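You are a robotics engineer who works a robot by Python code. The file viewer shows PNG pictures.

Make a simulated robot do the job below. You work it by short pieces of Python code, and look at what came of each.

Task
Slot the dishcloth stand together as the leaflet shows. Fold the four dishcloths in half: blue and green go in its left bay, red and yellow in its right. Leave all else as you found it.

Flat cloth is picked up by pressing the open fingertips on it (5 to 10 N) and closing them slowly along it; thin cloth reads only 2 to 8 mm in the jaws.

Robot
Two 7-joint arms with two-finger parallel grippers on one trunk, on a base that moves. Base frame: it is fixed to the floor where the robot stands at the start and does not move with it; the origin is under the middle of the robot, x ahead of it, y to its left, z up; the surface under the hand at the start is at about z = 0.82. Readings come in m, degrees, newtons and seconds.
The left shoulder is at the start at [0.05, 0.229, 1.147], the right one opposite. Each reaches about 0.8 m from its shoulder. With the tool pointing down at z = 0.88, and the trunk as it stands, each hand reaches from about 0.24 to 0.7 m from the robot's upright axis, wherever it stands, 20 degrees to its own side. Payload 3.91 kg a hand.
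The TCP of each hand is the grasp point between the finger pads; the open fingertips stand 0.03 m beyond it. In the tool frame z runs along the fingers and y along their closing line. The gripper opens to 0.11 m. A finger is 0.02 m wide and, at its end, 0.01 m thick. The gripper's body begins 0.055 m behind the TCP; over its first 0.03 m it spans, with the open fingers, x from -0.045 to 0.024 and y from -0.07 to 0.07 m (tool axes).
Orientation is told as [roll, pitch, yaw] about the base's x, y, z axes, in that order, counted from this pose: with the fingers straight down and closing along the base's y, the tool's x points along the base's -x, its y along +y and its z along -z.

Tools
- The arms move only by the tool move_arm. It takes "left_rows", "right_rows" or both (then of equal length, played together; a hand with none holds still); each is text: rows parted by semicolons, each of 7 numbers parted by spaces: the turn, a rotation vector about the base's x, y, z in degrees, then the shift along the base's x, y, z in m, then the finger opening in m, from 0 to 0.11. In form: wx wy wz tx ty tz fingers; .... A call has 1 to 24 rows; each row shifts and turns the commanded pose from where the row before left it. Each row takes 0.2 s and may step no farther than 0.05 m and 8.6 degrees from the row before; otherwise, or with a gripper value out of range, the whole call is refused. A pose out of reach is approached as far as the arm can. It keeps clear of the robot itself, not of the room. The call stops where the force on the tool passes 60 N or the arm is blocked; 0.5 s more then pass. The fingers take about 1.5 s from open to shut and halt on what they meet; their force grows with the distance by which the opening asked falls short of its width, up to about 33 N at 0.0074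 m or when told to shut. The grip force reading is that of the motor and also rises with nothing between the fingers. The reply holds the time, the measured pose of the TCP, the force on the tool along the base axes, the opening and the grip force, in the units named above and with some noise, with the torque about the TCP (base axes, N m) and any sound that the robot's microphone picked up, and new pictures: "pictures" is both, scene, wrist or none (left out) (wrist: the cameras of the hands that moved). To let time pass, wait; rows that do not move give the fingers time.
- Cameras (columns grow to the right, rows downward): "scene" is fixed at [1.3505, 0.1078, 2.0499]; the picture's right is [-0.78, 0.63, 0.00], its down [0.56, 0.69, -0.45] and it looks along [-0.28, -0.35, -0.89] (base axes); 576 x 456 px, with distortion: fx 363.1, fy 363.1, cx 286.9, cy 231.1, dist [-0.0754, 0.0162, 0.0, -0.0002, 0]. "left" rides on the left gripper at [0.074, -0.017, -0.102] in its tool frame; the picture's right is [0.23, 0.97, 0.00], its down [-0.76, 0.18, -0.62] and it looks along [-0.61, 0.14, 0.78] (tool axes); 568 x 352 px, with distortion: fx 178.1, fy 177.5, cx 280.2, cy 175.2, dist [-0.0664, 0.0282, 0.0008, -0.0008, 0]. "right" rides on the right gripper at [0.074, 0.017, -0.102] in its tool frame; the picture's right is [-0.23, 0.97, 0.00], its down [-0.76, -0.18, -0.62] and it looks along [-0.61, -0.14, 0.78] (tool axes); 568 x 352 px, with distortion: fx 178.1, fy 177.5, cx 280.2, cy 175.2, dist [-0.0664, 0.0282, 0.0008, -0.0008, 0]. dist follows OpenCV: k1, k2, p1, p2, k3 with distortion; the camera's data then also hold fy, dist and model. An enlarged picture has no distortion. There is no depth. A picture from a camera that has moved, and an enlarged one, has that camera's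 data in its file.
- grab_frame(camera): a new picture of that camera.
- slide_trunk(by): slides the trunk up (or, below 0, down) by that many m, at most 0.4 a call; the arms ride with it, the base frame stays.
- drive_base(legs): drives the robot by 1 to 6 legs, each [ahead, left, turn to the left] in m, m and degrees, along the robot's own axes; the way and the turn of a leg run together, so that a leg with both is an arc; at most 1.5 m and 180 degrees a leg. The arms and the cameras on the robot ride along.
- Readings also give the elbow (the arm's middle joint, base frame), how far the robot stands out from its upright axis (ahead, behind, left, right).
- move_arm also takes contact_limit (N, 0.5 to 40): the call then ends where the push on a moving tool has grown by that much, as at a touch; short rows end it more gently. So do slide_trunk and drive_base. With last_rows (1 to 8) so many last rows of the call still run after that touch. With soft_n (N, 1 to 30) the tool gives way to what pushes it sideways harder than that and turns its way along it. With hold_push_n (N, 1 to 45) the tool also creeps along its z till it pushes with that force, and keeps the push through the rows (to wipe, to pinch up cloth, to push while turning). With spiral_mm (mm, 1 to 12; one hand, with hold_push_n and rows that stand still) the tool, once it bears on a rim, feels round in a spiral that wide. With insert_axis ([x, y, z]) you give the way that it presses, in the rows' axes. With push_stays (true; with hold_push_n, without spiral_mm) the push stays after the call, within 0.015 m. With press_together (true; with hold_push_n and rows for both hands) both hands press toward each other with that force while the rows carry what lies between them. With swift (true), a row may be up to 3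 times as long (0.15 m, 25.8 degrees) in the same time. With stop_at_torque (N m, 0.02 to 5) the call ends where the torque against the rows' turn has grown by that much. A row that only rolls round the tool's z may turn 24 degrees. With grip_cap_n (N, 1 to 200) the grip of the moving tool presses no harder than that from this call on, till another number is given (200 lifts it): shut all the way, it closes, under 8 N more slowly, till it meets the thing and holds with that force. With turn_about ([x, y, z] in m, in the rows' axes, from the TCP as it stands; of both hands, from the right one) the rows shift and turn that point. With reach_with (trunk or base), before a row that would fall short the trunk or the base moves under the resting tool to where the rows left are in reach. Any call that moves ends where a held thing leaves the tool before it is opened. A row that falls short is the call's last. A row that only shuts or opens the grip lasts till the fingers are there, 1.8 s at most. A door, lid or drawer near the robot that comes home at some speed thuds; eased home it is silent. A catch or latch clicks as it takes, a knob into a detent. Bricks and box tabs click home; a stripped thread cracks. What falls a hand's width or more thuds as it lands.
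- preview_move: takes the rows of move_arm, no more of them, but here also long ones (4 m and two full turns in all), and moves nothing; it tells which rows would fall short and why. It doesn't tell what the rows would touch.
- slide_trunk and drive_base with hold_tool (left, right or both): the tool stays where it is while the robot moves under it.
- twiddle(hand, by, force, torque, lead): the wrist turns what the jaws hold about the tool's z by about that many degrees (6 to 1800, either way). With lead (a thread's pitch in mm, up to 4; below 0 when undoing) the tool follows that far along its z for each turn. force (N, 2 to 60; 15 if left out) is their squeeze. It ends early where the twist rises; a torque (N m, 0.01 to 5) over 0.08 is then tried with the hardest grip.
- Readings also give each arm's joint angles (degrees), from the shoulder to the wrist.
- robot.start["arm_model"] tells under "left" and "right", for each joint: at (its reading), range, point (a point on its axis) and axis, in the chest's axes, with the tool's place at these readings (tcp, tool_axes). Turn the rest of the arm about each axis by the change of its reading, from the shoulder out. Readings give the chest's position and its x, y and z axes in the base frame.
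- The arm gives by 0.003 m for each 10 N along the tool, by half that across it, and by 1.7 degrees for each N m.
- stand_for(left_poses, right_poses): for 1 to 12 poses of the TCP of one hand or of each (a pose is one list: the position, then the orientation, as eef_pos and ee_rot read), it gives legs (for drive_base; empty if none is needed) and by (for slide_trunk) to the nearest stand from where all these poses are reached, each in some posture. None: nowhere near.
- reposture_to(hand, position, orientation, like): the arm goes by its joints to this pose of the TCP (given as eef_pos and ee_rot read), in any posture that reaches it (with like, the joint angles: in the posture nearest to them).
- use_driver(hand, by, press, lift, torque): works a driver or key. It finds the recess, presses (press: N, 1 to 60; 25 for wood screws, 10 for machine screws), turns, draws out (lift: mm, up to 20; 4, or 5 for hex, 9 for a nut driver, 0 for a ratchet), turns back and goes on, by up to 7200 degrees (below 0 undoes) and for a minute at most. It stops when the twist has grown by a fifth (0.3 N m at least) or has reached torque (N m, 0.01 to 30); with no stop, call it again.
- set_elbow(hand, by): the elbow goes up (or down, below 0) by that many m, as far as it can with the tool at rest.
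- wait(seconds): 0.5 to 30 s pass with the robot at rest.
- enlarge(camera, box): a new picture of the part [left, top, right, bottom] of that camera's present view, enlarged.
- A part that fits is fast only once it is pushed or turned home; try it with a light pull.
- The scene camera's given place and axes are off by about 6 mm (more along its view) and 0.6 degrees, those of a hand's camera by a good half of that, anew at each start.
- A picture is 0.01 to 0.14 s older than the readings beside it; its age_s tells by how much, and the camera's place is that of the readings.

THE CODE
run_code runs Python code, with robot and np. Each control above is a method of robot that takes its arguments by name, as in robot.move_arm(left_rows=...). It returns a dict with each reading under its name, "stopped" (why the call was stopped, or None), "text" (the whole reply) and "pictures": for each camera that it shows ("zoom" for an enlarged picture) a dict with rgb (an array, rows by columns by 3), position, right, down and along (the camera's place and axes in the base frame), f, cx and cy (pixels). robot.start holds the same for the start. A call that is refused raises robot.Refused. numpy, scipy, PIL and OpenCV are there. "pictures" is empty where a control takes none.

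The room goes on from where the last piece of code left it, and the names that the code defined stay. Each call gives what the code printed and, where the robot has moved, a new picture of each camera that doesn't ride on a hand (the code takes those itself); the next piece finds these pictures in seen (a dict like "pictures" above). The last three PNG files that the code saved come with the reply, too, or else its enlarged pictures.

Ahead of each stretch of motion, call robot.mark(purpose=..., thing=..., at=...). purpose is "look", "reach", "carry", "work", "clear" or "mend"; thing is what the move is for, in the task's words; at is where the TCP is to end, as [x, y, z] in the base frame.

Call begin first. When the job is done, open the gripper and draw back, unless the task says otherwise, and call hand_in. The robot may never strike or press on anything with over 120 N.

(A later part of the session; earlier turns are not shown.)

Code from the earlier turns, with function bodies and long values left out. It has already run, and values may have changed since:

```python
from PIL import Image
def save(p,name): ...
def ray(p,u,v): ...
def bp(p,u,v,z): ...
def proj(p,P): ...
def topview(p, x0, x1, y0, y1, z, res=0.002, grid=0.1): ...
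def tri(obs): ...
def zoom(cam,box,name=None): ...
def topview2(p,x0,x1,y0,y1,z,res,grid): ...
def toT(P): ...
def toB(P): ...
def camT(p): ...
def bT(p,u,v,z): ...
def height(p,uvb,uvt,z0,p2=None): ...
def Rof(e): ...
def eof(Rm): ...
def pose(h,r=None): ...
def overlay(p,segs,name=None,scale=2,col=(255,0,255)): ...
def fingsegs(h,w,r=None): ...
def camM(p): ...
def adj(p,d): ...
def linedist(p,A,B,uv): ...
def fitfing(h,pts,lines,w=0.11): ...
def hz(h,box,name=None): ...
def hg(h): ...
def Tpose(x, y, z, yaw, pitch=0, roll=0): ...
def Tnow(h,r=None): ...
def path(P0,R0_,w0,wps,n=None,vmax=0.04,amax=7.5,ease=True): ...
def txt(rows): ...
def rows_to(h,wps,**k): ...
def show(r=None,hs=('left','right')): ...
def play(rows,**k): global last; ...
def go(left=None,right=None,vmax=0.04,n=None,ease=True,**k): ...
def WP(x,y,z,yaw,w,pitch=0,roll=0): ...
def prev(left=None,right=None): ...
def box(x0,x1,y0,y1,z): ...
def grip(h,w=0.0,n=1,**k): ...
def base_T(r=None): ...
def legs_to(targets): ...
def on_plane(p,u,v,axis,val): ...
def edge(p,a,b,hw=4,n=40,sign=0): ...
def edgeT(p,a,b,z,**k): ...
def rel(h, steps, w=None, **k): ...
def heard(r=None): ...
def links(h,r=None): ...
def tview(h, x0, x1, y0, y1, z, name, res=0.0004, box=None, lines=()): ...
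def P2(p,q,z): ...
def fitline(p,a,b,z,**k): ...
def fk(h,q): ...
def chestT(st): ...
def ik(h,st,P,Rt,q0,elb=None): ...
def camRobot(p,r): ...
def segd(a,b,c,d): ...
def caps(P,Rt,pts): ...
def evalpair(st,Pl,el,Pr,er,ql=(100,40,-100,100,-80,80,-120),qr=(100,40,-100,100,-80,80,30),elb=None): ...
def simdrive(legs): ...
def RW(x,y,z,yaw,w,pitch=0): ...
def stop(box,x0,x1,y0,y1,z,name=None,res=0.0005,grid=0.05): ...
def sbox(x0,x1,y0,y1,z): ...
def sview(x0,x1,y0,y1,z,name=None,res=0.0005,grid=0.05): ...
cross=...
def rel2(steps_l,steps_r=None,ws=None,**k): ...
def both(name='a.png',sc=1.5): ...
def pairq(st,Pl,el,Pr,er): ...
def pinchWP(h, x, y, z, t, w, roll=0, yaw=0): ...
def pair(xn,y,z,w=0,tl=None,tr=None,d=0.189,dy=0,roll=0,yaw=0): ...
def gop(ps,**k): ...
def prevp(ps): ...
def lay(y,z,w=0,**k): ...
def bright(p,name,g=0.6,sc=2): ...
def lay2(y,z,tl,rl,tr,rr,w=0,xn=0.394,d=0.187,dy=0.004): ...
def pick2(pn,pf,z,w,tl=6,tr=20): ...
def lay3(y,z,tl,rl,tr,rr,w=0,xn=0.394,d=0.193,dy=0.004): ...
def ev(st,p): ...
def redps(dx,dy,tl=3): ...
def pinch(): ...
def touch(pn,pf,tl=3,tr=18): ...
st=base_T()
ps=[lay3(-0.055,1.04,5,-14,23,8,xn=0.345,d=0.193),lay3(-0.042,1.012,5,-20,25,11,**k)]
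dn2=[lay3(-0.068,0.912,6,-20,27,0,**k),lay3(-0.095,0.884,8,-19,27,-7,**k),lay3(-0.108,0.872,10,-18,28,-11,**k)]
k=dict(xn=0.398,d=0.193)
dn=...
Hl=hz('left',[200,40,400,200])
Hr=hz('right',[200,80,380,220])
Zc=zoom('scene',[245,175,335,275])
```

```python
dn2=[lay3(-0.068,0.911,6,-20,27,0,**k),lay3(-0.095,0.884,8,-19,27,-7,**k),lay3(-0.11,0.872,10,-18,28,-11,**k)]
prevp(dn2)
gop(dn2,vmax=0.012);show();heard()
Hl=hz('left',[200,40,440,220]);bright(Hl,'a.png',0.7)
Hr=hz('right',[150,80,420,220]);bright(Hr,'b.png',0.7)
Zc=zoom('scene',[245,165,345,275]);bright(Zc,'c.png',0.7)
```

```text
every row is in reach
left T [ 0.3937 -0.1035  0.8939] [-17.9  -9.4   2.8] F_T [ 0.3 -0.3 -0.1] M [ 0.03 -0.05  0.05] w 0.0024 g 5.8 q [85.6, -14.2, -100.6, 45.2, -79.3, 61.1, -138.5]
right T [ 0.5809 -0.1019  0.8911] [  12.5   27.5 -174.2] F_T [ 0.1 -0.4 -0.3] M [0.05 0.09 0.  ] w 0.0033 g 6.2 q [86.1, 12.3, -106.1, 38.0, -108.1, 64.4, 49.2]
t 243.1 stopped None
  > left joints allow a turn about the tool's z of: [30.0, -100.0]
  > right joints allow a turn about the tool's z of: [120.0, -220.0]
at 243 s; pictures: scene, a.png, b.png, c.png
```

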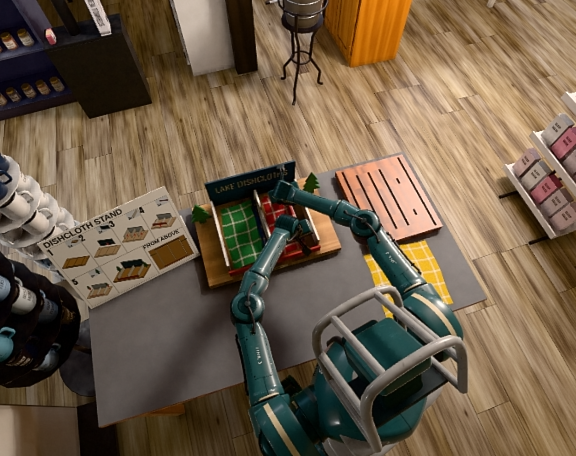

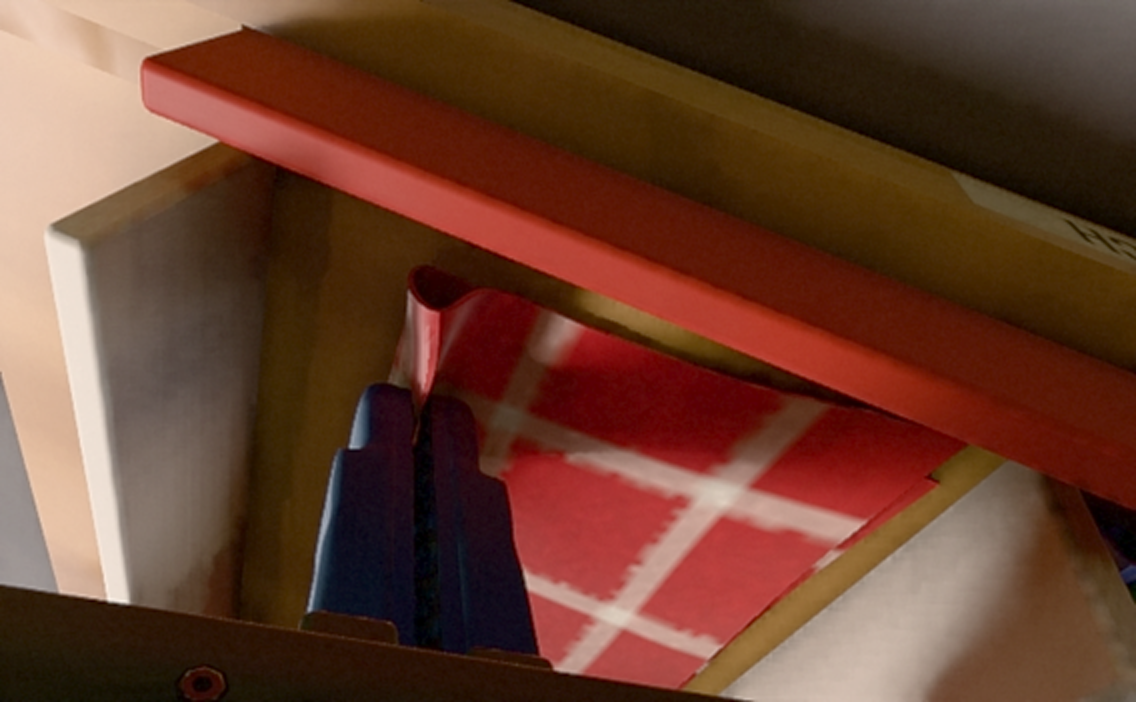

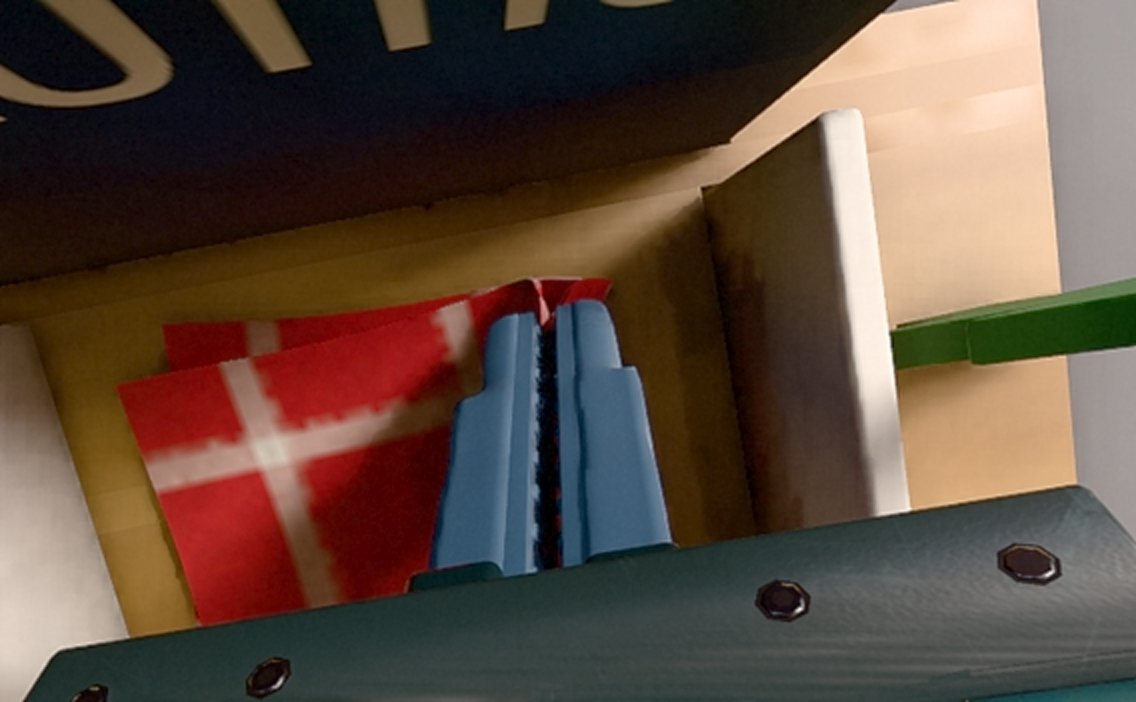

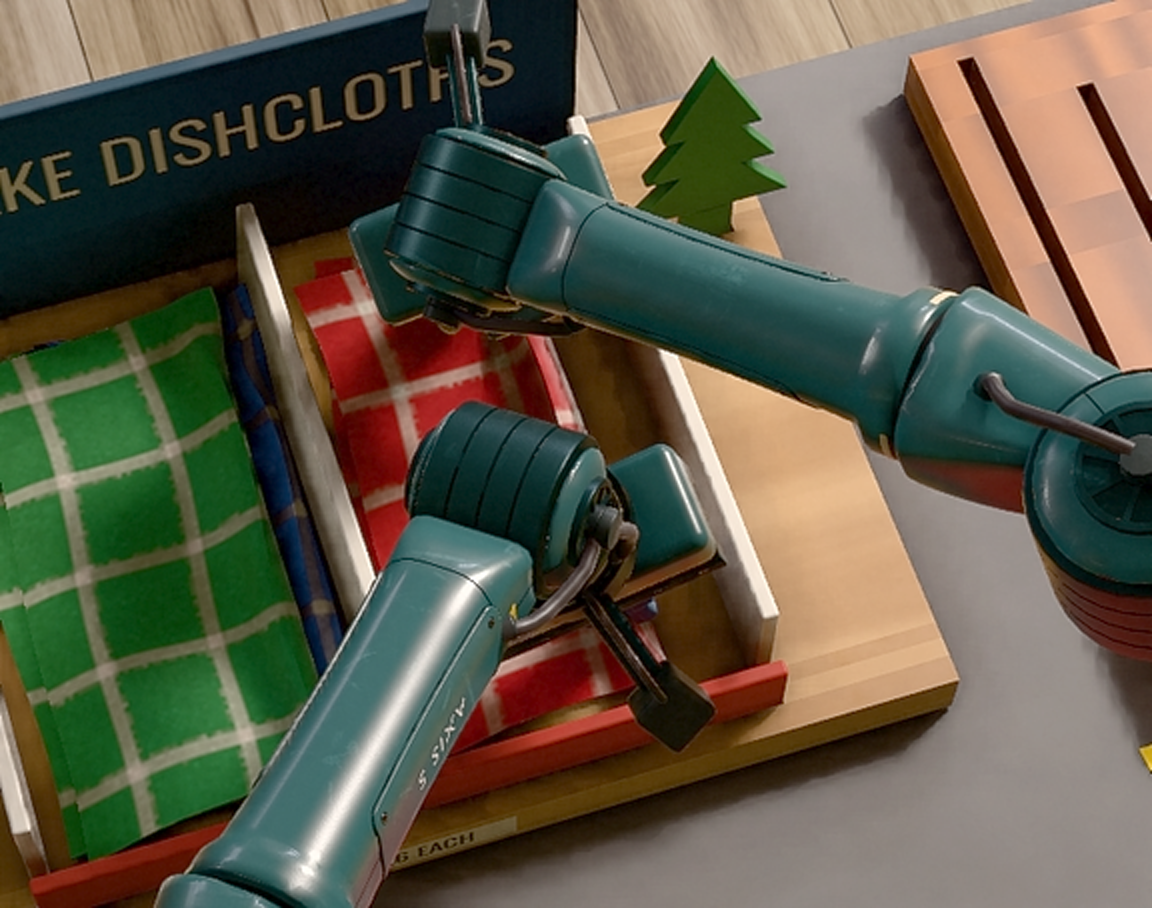

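```python
rel2([(0,-0.002,0),(0,-0.001,0)],[(0,-0.005,0),(0,-0.004,0)])
robot.mark(purpose='clear',thing='red dishcloth',at=list(toB([0.22,-0.13,0.99])))
rel2([(0,-0.004,0),(0,-0.005,0.004),(0,-0.004,0.008),(-0.003,-0.001,0.012)],[(0,-0.003,0),(0,-0.004,0.004),(0,-0.003,0.008),(-0.003,0,0.012)],ws=[0.013,0.018,0.018,0.02],grip_cap_n=200);show()
gop([lay3(-0.122,0.935,8,-15,26,-8,w=0.025,xn=0.375),lay3(-0.12,0.965,5,-6,21,-2,w=0.04,xn=0.28),lay3(-0.11,0.955,3,0,18,0,w=0.045,xn=0.16,dy=-0.004)],vmax=0.035)
show();heard()
im=sview(0.33,0.66,-0.19,0.19,0.857,None,0.0004);Image.fromarray((255*(im/255.)**0.7).astype(np.uint8)).save('b.png')
Hr=hg('right');bright(Hr,'a.png',0.7)
```

```text
left T [ 0.3908 -0.1208  0.9176] [-17.9  -9.4   2.8] F_T [-0.1 -0.2  0. ] M [ 0.03 -0.01  0.01] w 0.0183 g 0.1 q [87.9, -16.2, -99.5, 44.8, -78.8, 63.1, -136.7]
right T [ 0.5776 -0.1206  0.9152] [  12.5   27.6 -174.5] F_T [ 0.3 -0.6 -0.6] M [0.07 0.02 0.02] w 0.0213 g 0.0 q [89.3, 17.8, -106.2, 46.4, -108.5, 66.7, 51.2]
t 245.4 stopped None
left T [ 0.1586 -0.1098  0.9769] [-0.1 -3.2 -0.2] F_T [-0.1 -0.1  0. ] M [ 0.01 -0.03 -0.01] w 0.0435 g 0.0 q [108.4, -5.9, -100.5, 102.1, -77.4, 74.3, -92.2]
right T [ 0.3459 -0.1138  0.9752] [   0.    18.2 -179.9] F_T [ 0.3 -0.2 -0.6] M [0.03 0.03 0.  ] w 0.0456 g 0.1 q [101.3, 42.0, -102.2, 111.0, -102.1, 81.5, 87.1]
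t 247.7 stopped None
  > left joints allow a turn about the tool's z of: [80.0, -270.0]
  > right joints allow a turn about the tool's z of: [90.0, -260.0]
at 248 s; pictures: scene, b.png, a.png
```

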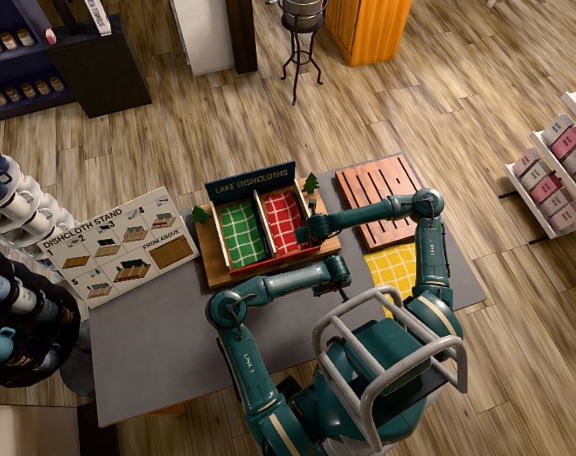

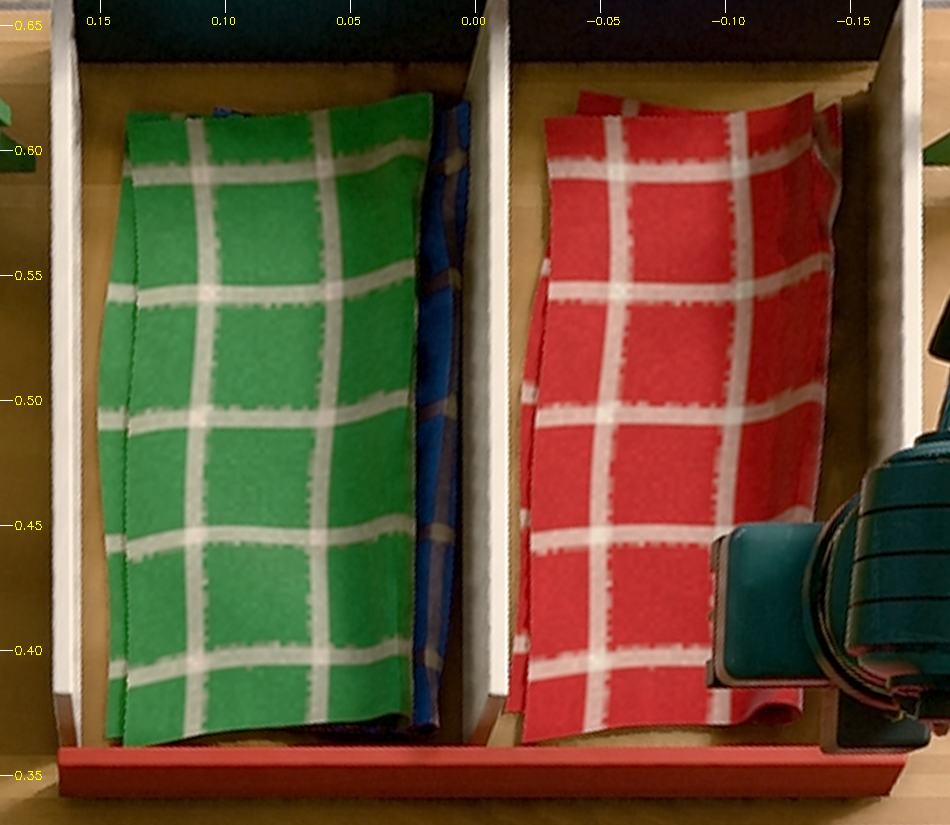

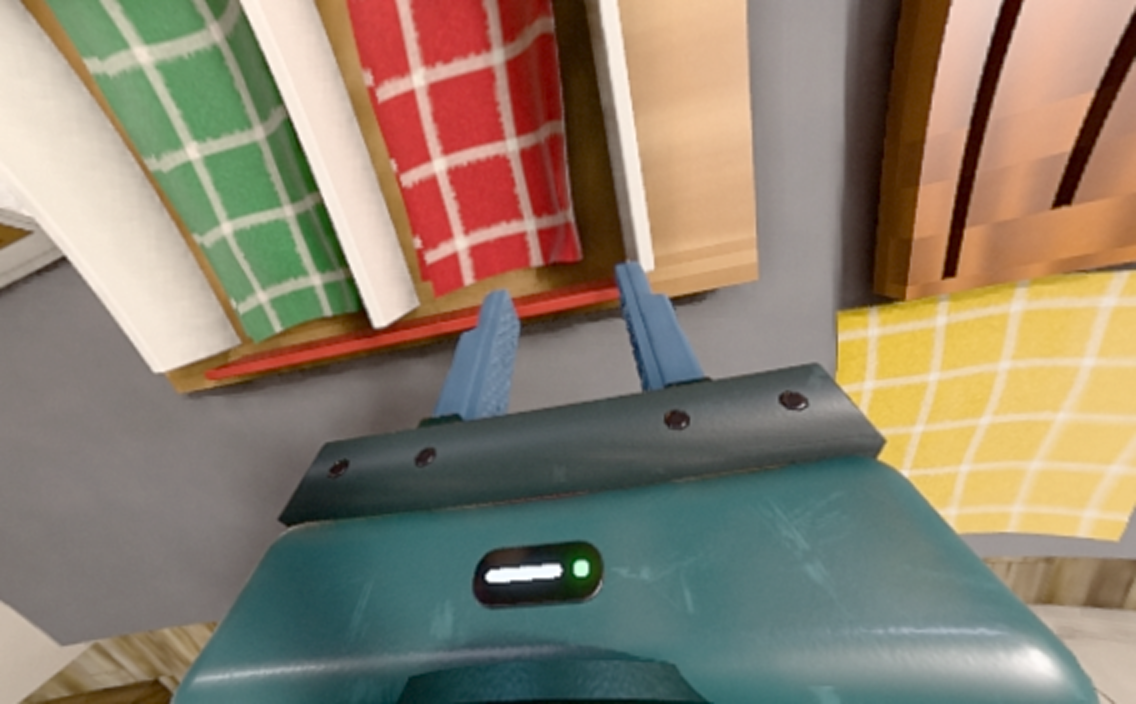

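```python
robot.mark(purpose='reach',thing='yellow dishcloth',at=list(toB([0.062,-0.42,0.853])))
lg=legs_to([(-0.255,-0.405,17)]);tr=simdrive(lg);print(np.linalg.norm(tr[:,:2]-(0.03,-0.62),axis=1).min())
last=robot.drive_base(legs=lg);st=base_T();print(st);heard()
pn,pf=(0.062,-0.42),(0.258,-0.4305)
ps=[pick2(pn,pf,0.86,0.045,3,18)]
prevp(ps+[pick2(pn,pf,0.829,0.045,3,18),pick2((0.09,-0.41),(0.285,-0.42),1.04,0.045,3,18)])
gop(ps,vmax=0.03);show();heard()
Hl=hz('left',[150,40,430,220]);Hr=hz('right',[140,40,420,220])
Image.fromarray(np.vstack([overlay(Hl,cross(*pn)),overlay(Hr,cross(*pf))])).save('a.png')
im=sview(0.33,0.66,-0.19,0.19,0.857,None,0.0004);Image.fromarray((255*(im/255.)**0.7).astype(np.uint8)).save('b.png')
```

```text
0.35700140055419516
(np.float64(-0.2517563459863877), np.float64(-0.4039786408408027), np.float64(17.64))
every row is in reach
left T [ 0.0607 -0.4207  0.8822] [-0.1 -2.9 -3. ] F_T [-0.1 -0.1 -0.2] M [ 0.02 -0.02  0.01] w 0.0435 g 0.0 q [99.5, -8.7, -111.0, 102.2, -88.2, 66.2, -90.9]
right T [ 0.2513 -0.4301  0.8811] [  0.1  18.  176.8] F_T [ 0.1 -0.3 -0.5] M [ 0.04 -0.01  0.  ] w 0.0456 g 0.0 q [91.6, 40.4, -108.2, 109.6, -113.4, 74.5, 95.4]
t 252.3 stopped None
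  > left joints allow a turn about the tool's z of: [80.0, -260.0]
  > right joints allow a turn about the tool's z of: [80.0, -270.0]
at 252 s; pictures: scene, a.png, b.png
```

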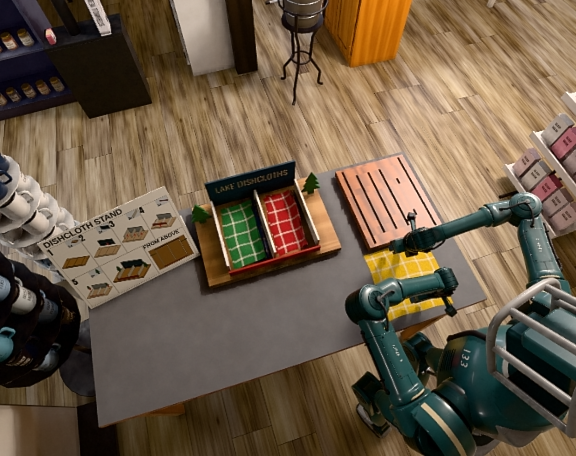

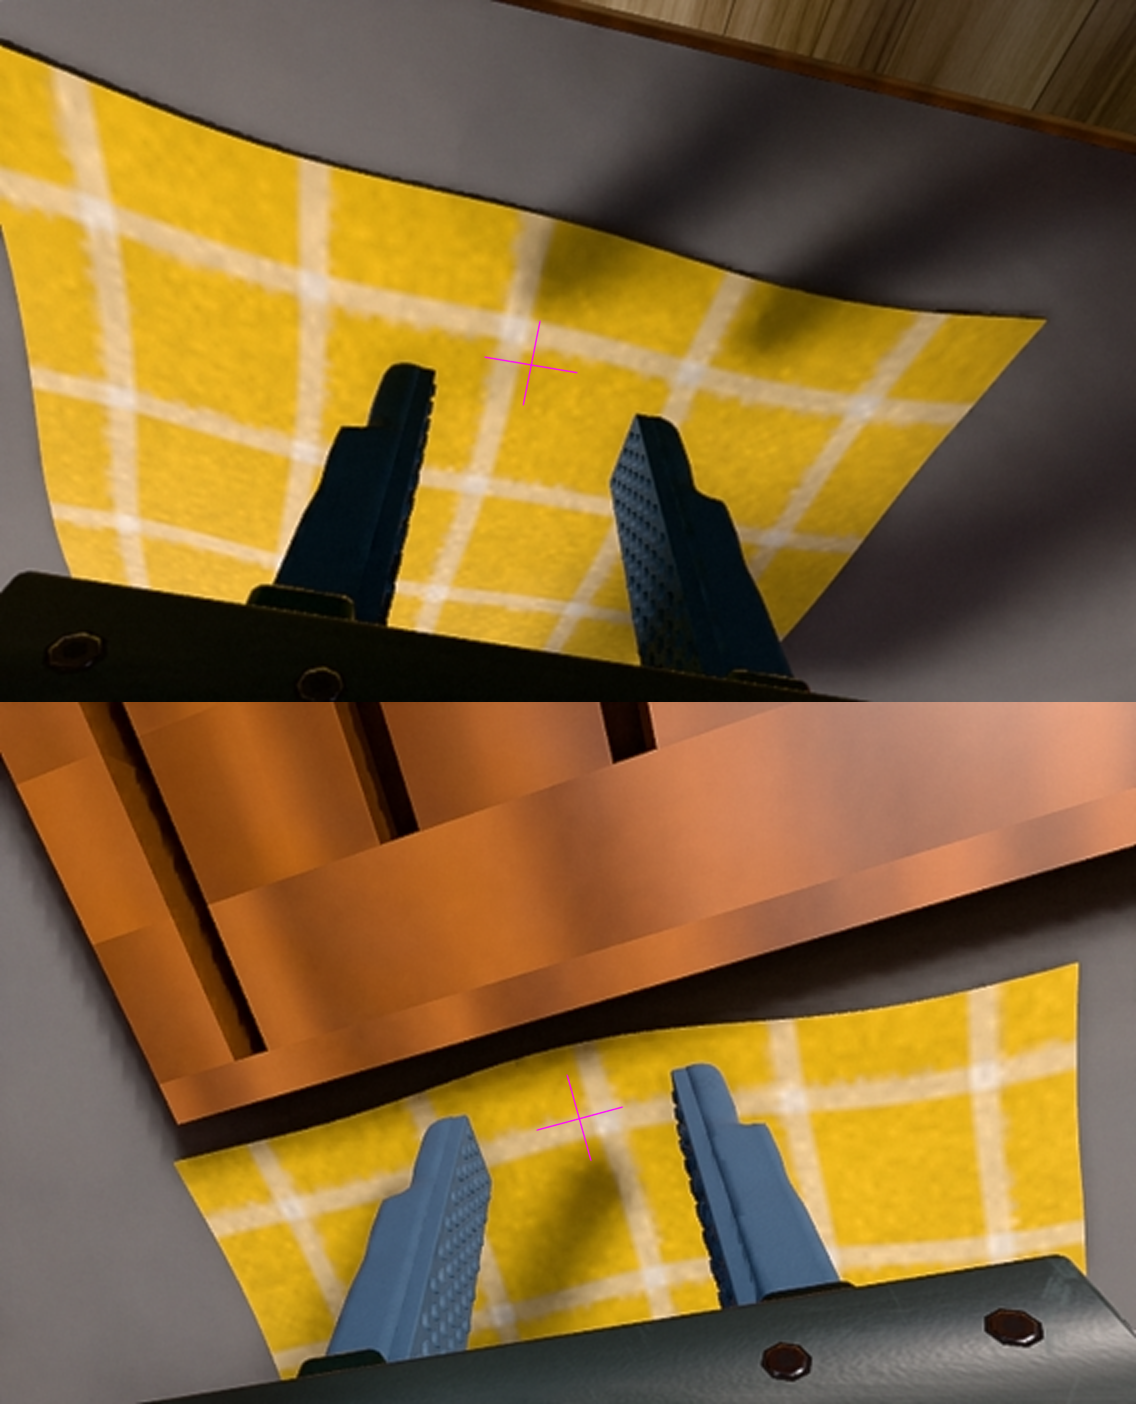

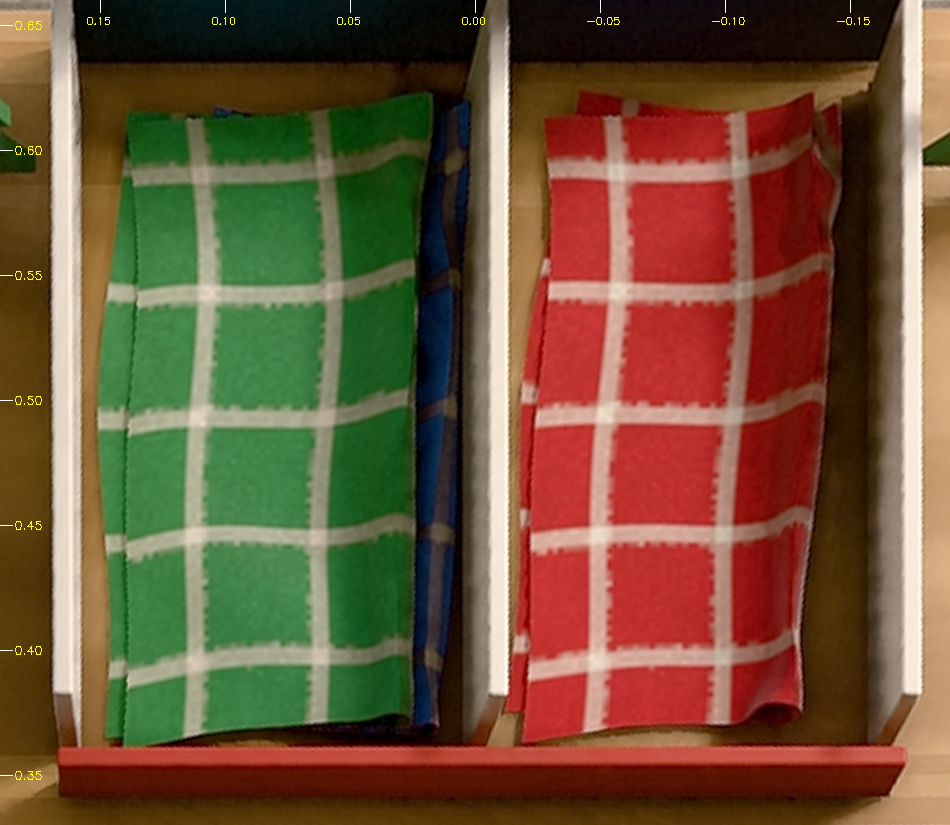

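```python
import inspect
print(pn,pf)
show()
```

```text
(0.062, -0.42) (0.258, -0.4305)
left T [ 0.0607 -0.4207  0.8822] [-0.1 -2.9 -3. ] F_T [-0.1 -0.1 -0.2] M [ 0.02 -0.02  0.01] w 0.0435 g 0.0 q [99.5, -8.7, -111.0, 102.2, -88.2, 66.2, -90.9]
right T [ 0.2513 -0.4301  0.8811] [  0.1  18.  176.8] F_T [ 0.1 -0.3 -0.5] M [ 0.04 -0.01  0.  ] w 0.0456 g 0.0 q [91.6, 40.4, -108.2, 109.6, -113.4, 74.5, 95.4]
t 252.3 stopped None
at 252 s; pictures: none, as the robot has not moved
```

```python
robot.mark(purpose='reach',thing='yellow dishcloth',at=list(toB([pn[0],pn[1],0.853])))
touch(pn,pf)
robot.mark(purpose='work',thing='yellow dishcloth',at=list(toB([pn[0],pn[1],0.853])))
pinch()
```

```text
left T [ 0.0608 -0.4197  0.8535] [-0.1 -2.9 -3.1] F_T [-0.2 -0.1  0. ] M [ 0.01 -0.04  0.01] w 0.0435 g 0.0 q [96.5, -9.8, -114.2, 100.7, -91.3, 63.9, -90.4]
right T [ 0.2517 -0.4305  0.8554] [  0.1  18.  176.8] F_T [ 0.3 -0.3 -0.4] M [0.04 0.04 0.  ] w 0.0456 g 0.0 q [88.6, 39.7, -109.3, 108.0, -116.5, 72.3, 96.3]
t 253.4 stopped None
left T [ 0.0613 -0.4207  0.8516] [ 0.1 -3.3 -3. ] F_T [0.1 0.3 6.9] M [-0.01  0.05 -0.01] w 0.0081 g 33.2 q [96.3, -10.1, -114.5, 100.3, -91.7, 63.9, -90.1]
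right T [ 0.2523 -0.4296  0.8542] [ -0.4  18.3 177.2] F_T [-0.8 -0.2  7.3] M [0.03 0.03 0.  ] w 0.0048 g 10.2 q [88.2, 39.9, -109.2, 108.0, -117.2, 71.7, 96.0]
t 262.0 stopped None
  > left joints allow a turn about the tool's z of: [80.0, -260.0]
  > right joints allow a turn about the tool's z of: [80.0, -280.0]
at 262 s; pictures: scene, b.png
```

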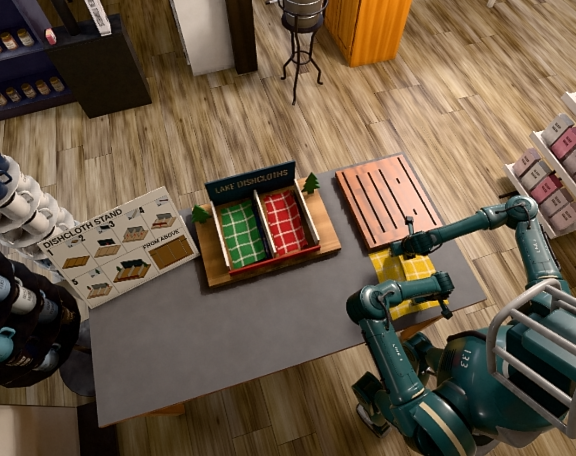

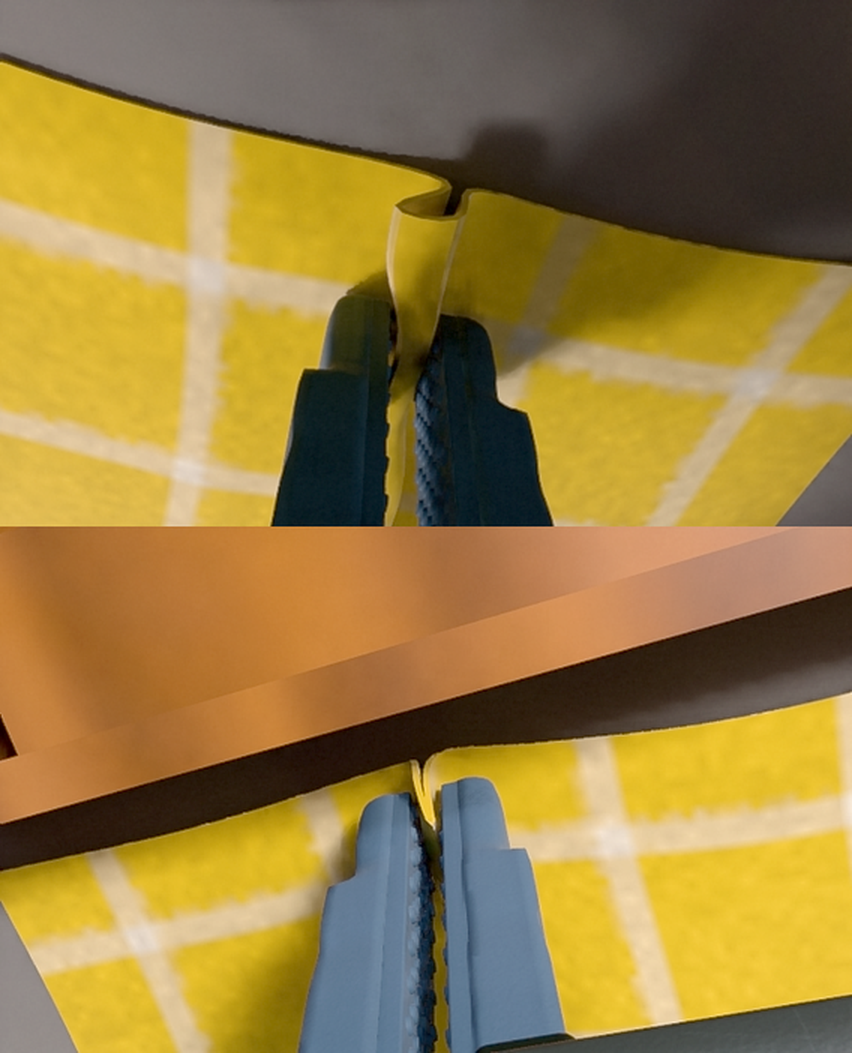

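```python
robot.mark(purpose='work',thing='yellow dishcloth',at=list(toB([0.078,-0.42,0.932])))
rel2([(0,0,0.004),(0.001,0,0.008),(0.003,0,0.016),(0.005,0,0.02),(0.005,0,0.02),(0.003,0,0.012)]);show();both()
```

```text
left T [ 0.0787 -0.4189  0.9275] [ 0.3 -3.2 -3. ] F_T [ 0.3 -0.2 -0.2] M [ 0.02 -0.01  0.  ] w 0.0081 g 33.5 q [103.0, -7.0, -105.7, 100.4, -83.3, 70.9, -95.3]
right T [ 0.2692 -0.4299  0.9308] [ -0.2  18.2 176.9] F_T [-0.1 -0.  -0.6] M [0.02 0.04 0.  ] w 0.003 g 4.3 q [95.4, 41.6, -103.4, 108.0, -107.7, 78.6, 89.9]
t 264.4 stopped None
at 264 s; pictures: scene, a.png
```

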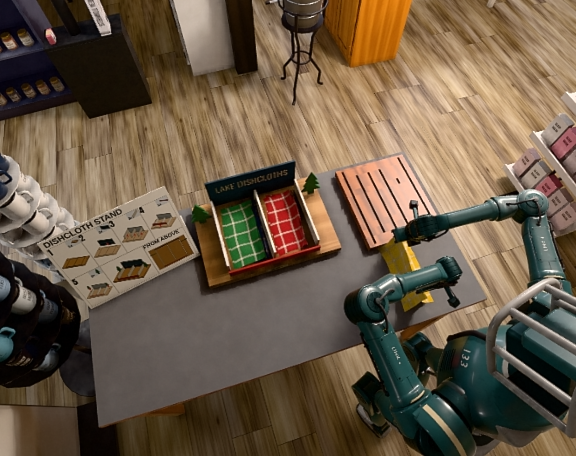

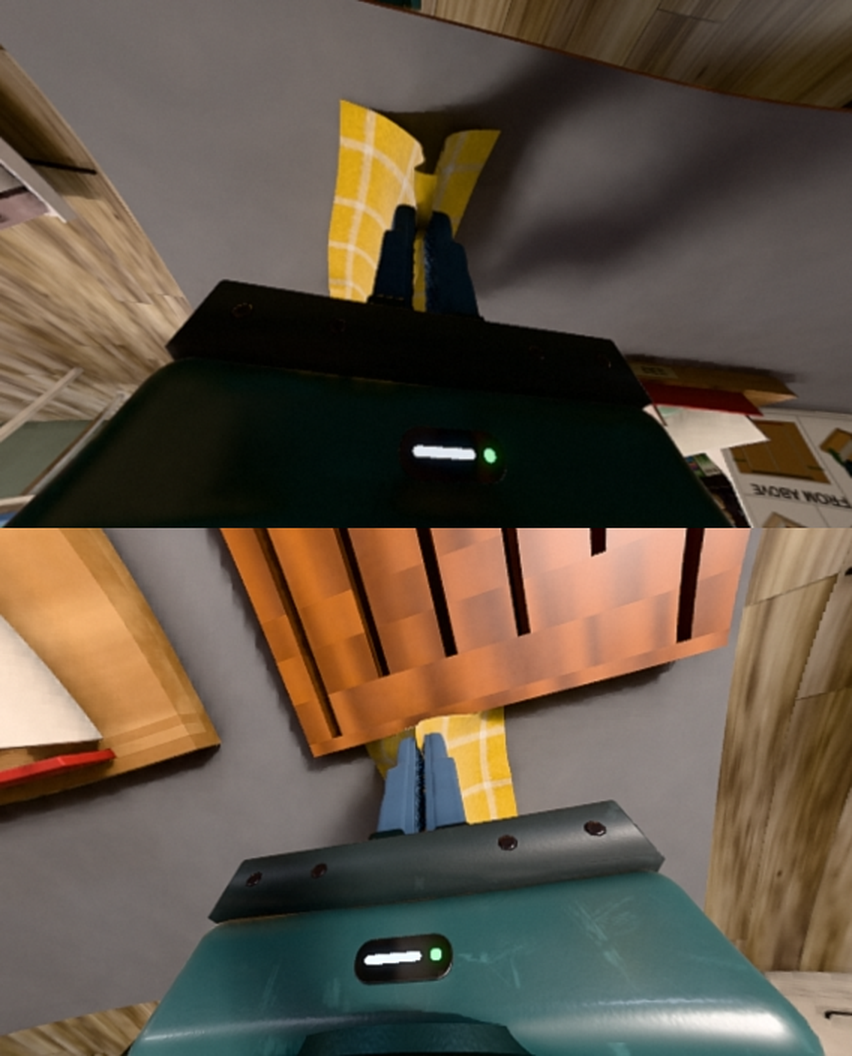

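```python
a=hz('left',[215,70,355,190]);b=hz('right',[210,80,350,200])
Image.fromarray(np.vstack([(255*(p['rgb']/255.)**0.7).astype(np.uint8) for p in(a,b)])).resize((852,1053),Image.LANCZOS).save('b.png')
z=zoom('scene',[360,200,470,320],'c.png')
```

```text
at 264 s; pictures: b.png, c.png
```

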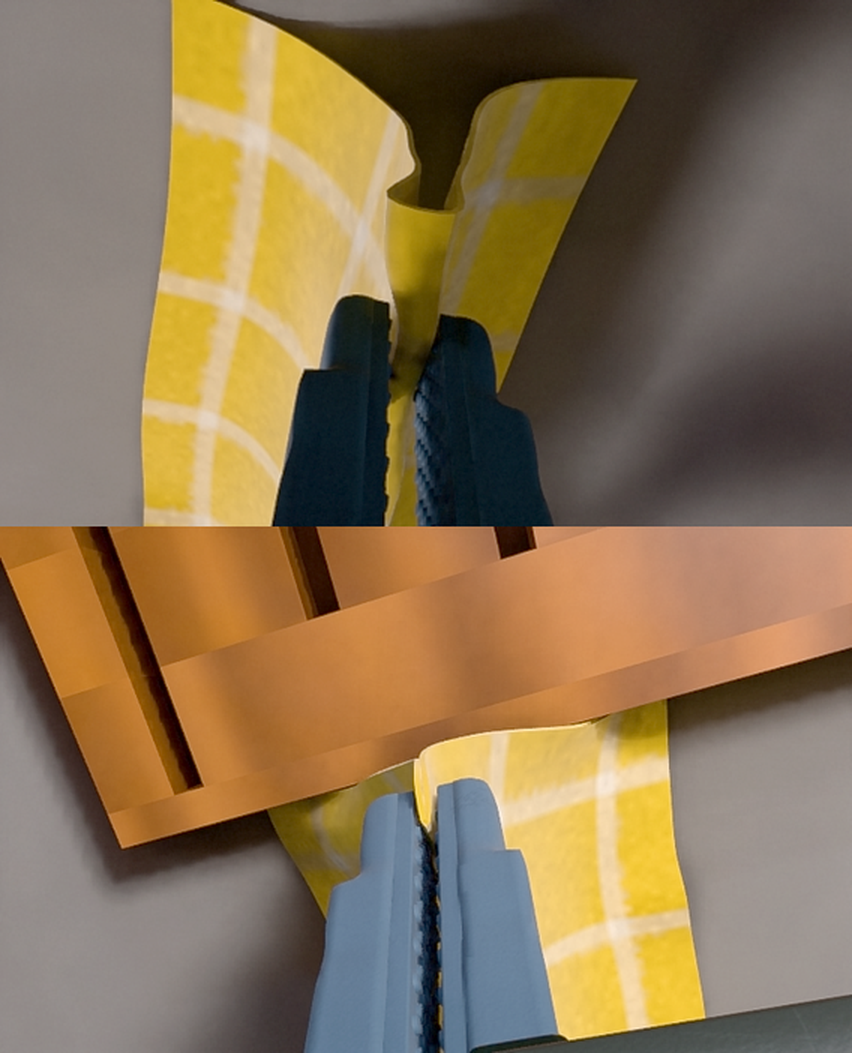

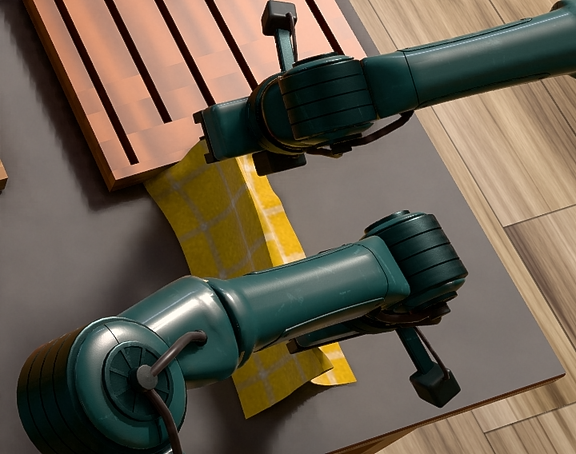

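```python
robot.mark(purpose='carry',thing='yellow dishcloth',at=list(toB([0.082,-0.41,1.06])))
gop([pick2((0.082,-0.412),(0.277,-0.4225),1.04,0,3,18)]);show();both()
L=legs_to([(-0.24,-0.09,17),(-0.163,-0.088,17)]);print(base_T(),L)
```

```text
left T [ 0.0809 -0.4127  1.0622] [-0.1 -2.7 -3.4] F_T [ 0.3 -0.2 -0.2] M [ 0.01  0.01 -0.01] w 0.0081 g 33.2 q [114.0, -2.5, -91.8, 97.7, -69.2, 83.6, -101.9]
right T [ 0.2705 -0.4228  1.0617] [  0.3  17.7 177.2] F_T [-0.  -0.2 -0.6] M [0.03 0.01 0.  ] w 0.003 g 4.5 q [108.0, 39.9, -95.7, 104.2, -92.8, 90.8, 83.7]
t 265.7 stopped None
(np.float64(-0.2517763207330924), np.float64(-0.40420135368168547), np.float64(17.64)) [[0.1047831885936999, 0.2964501369533703, -0.6399999999999864], [0.0742202096185992, -0.020600011751724653, 0.0]]
at 266 s; pictures: scene, a.png
```

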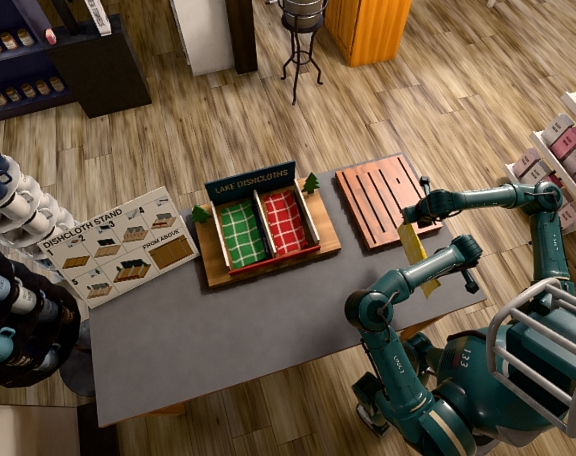

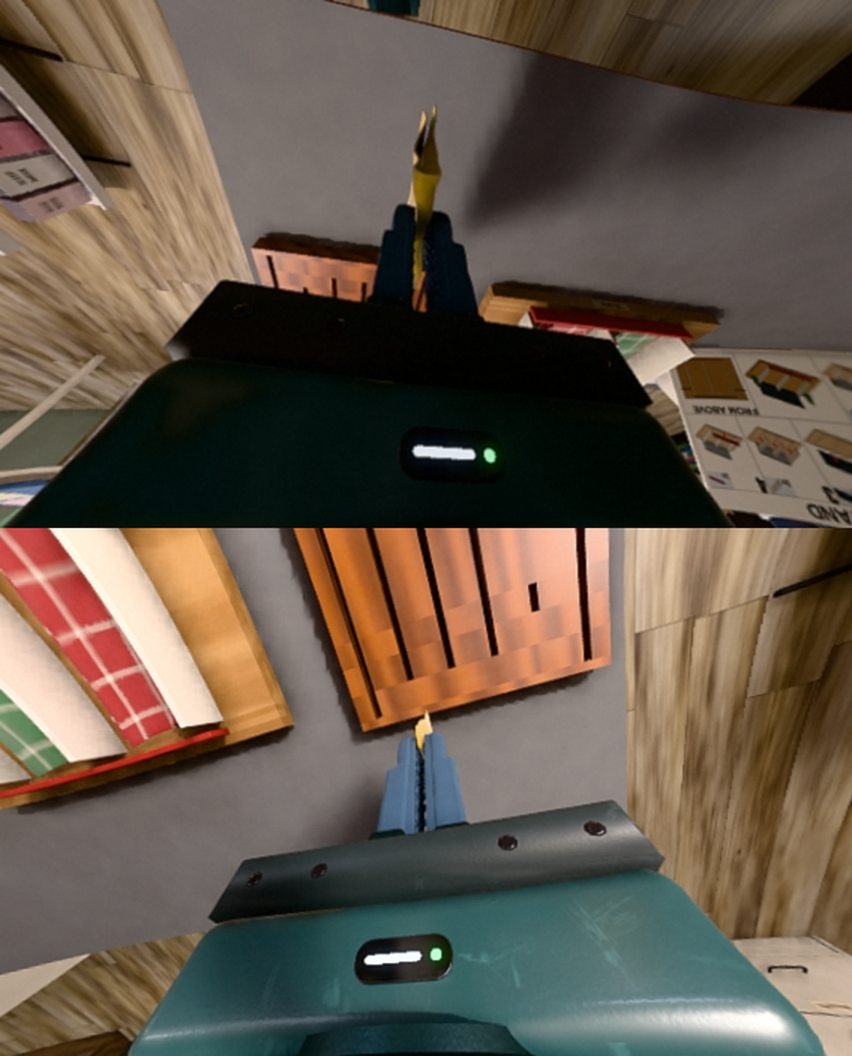

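```python
robot.mark(purpose='carry',thing='yellow dishcloth',at=list(toB([0.172,-0.10,1.06])))
last=robot.drive_base(legs=L);show();heard();print(base_T());both()
k=dict(xn=0.398,d=0.193)
P1=[lay3(-0.055,1.04,5,-14,23,8,xn=0.345,d=0.193),lay3(-0.042,1.012,5,-20,25,11,**k)]
P2=[lay3(-0.018,0.998,5,-20,26,13,**k),lay3(0.006,0.984,5,-20,27,16,**k),lay3(0.006,0.969,5,-20,27,16,**k),lay3(-0.013,0.961,5,-20,27,12,**k),lay3(-0.038,0.949,5,-20,27,7,**k)]
P3=[lay3(-0.068,0.923,6,-20,27,0,**k),lay3(-0.097,0.897,8,-19,27,-7,**k),lay3(-0.116,0.884,10,-18,28,-11,**k)]
prevp(P1+P2+P3)
```

```text
left T [ 0.169 -0.098  1.062] [-0.2 -3.  -3.6] F_T [ 0.3 -0.2 -0.3] M [ 0.02 -0.    0.  ] w 0.0081 g 32.9 q [114.0, -2.3, -91.8, 98.1, -69.4, 83.4, -101.7]
right T [ 0.3592 -0.1089  1.0608] [  0.3  17.7 176.9] F_T [ 0.1 -0.3 -0.5] M [0.02 0.03 0.01] w 0.003 g 4.9 q [108.0, 39.8, -95.7, 104.1, -92.8, 90.7, 83.7]
t 270.8 stopped None
(np.float64(-0.16445877687608815), np.float64(-0.08596261227080676), np.float64(17.039999999999992))
every row is in reach
at 272 s; pictures: scene, a.png
```

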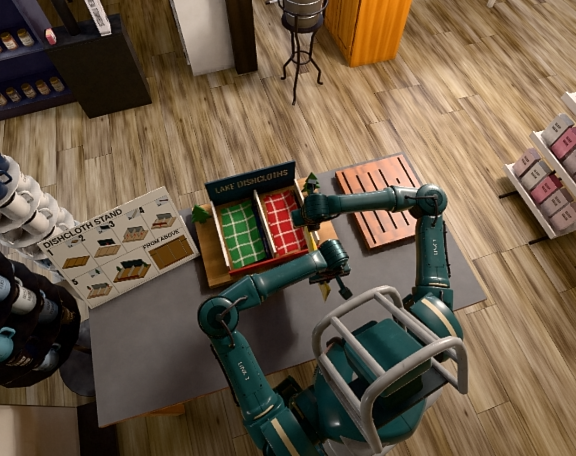

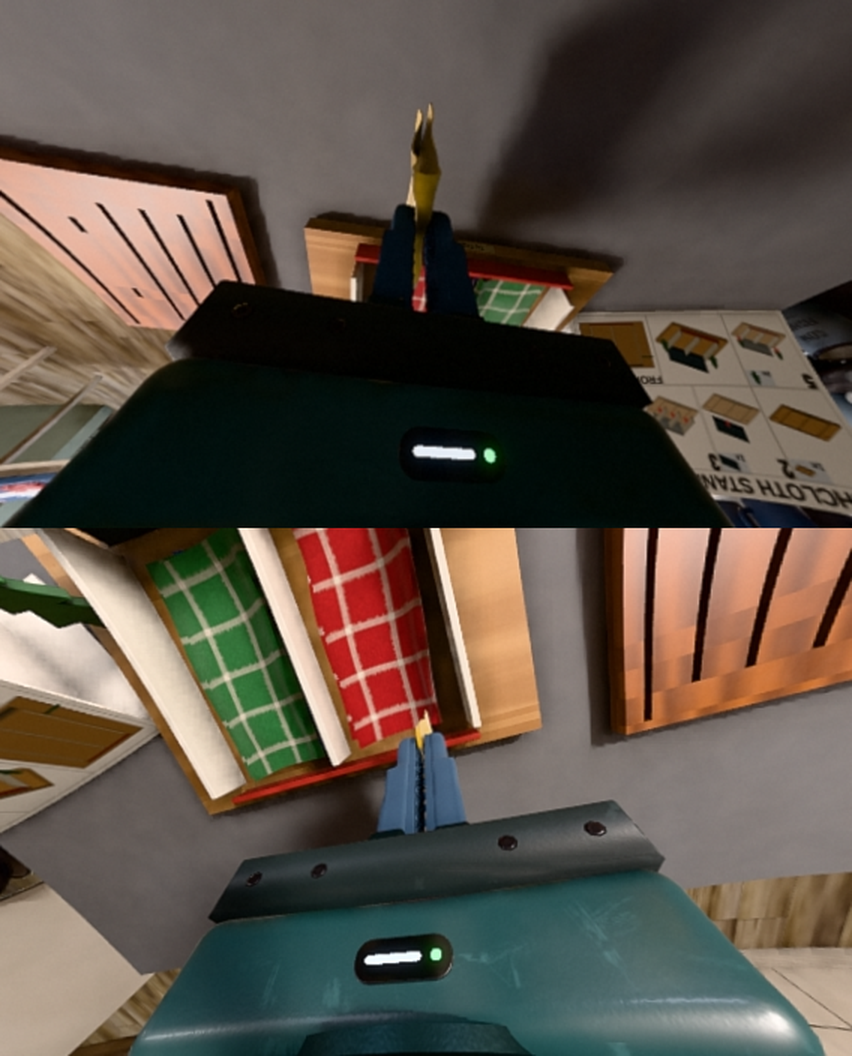

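```python
robot.mark(purpose='carry',thing='yellow dishcloth',at=list(toB([0.398,-0.035,1.032])))
gop(P1,vmax=0.028);show();both()
z=zoom('scene',[235,165,335,275],'c.png')
```

```text
left T [ 0.3959 -0.035   1.0336] [-20.   -5.    1.6] F_T [-0.  -0.2 -0.3] M [ 0.01 -0.04  0.02] w 0.0081 g 32.9 q [96.7, -5.4, -89.2, 47.0, -72.1, 78.8, -144.5]
right T [ 0.5818 -0.0418  1.0317] [-12.2  24.4 175. ] F_T [ 0.2 -0.5 -0.5] M [0.06 0.04 0.02] w 0.003 g 4.2 q [95.3, 13.2, -90.9, 36.0, -95.6, 68.6, 43.7]
t 275.0 stopped None
at 275 s; pictures: scene, a.png, c.png
```

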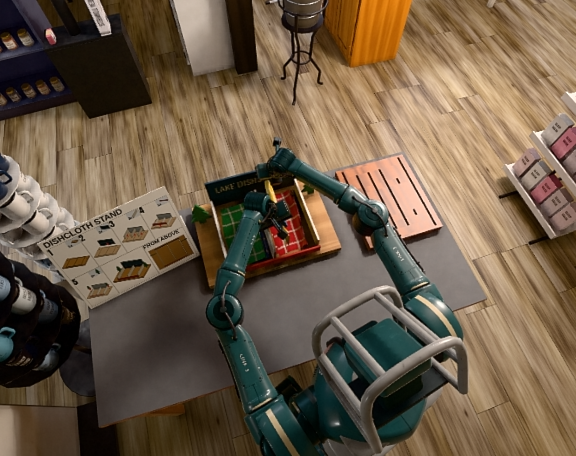

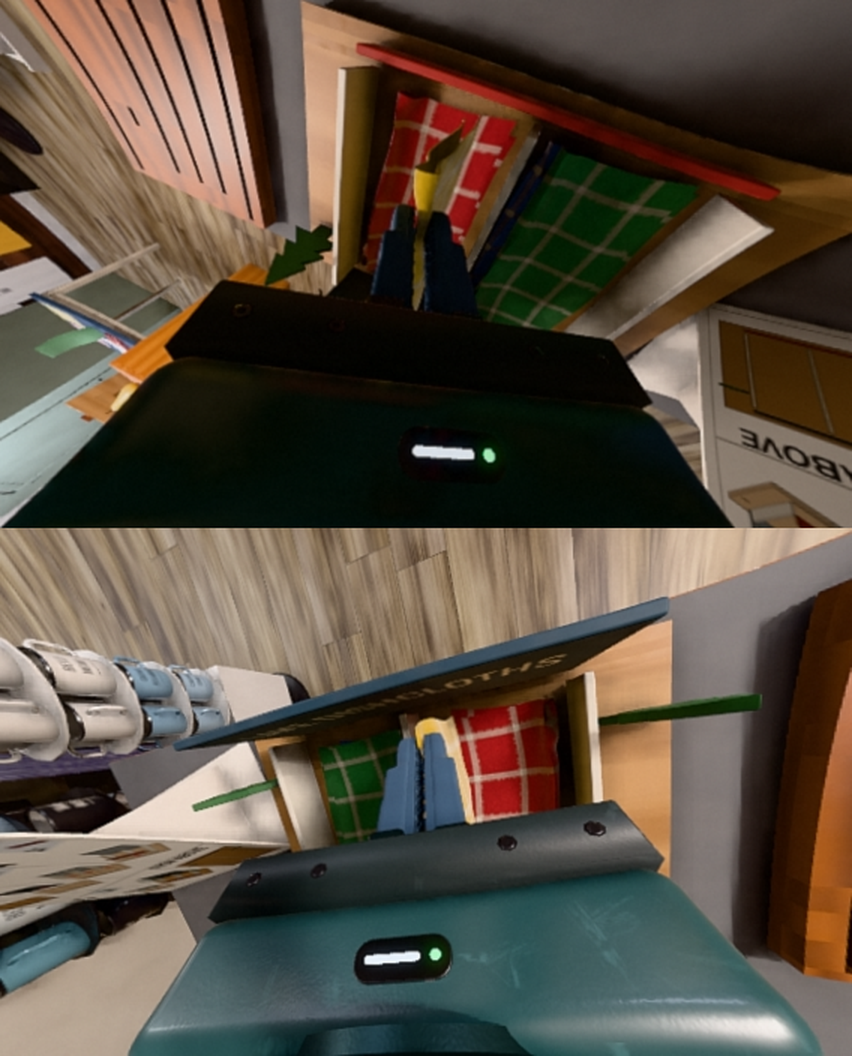

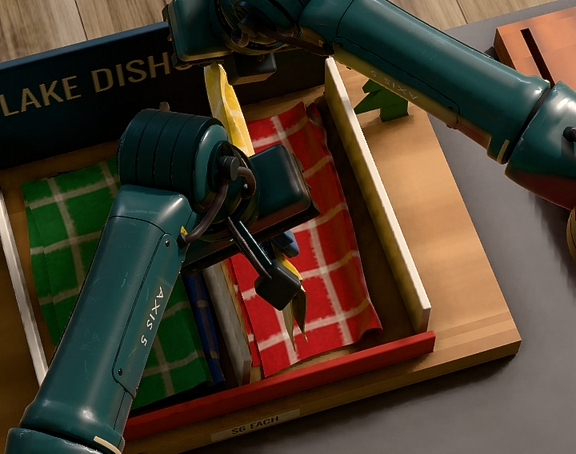

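```python
a=hz('left',[250,50,350,150]);print(a['rgb'].shape);bright(a,'a.png',0.6)
z=zoom('scene',[270,205,310,245],'c.png');print(z['rgb'].shape)
```

```text
(351, 568, 3)
(454, 576, 3)
at 275 s; pictures: a.png, c.png
```

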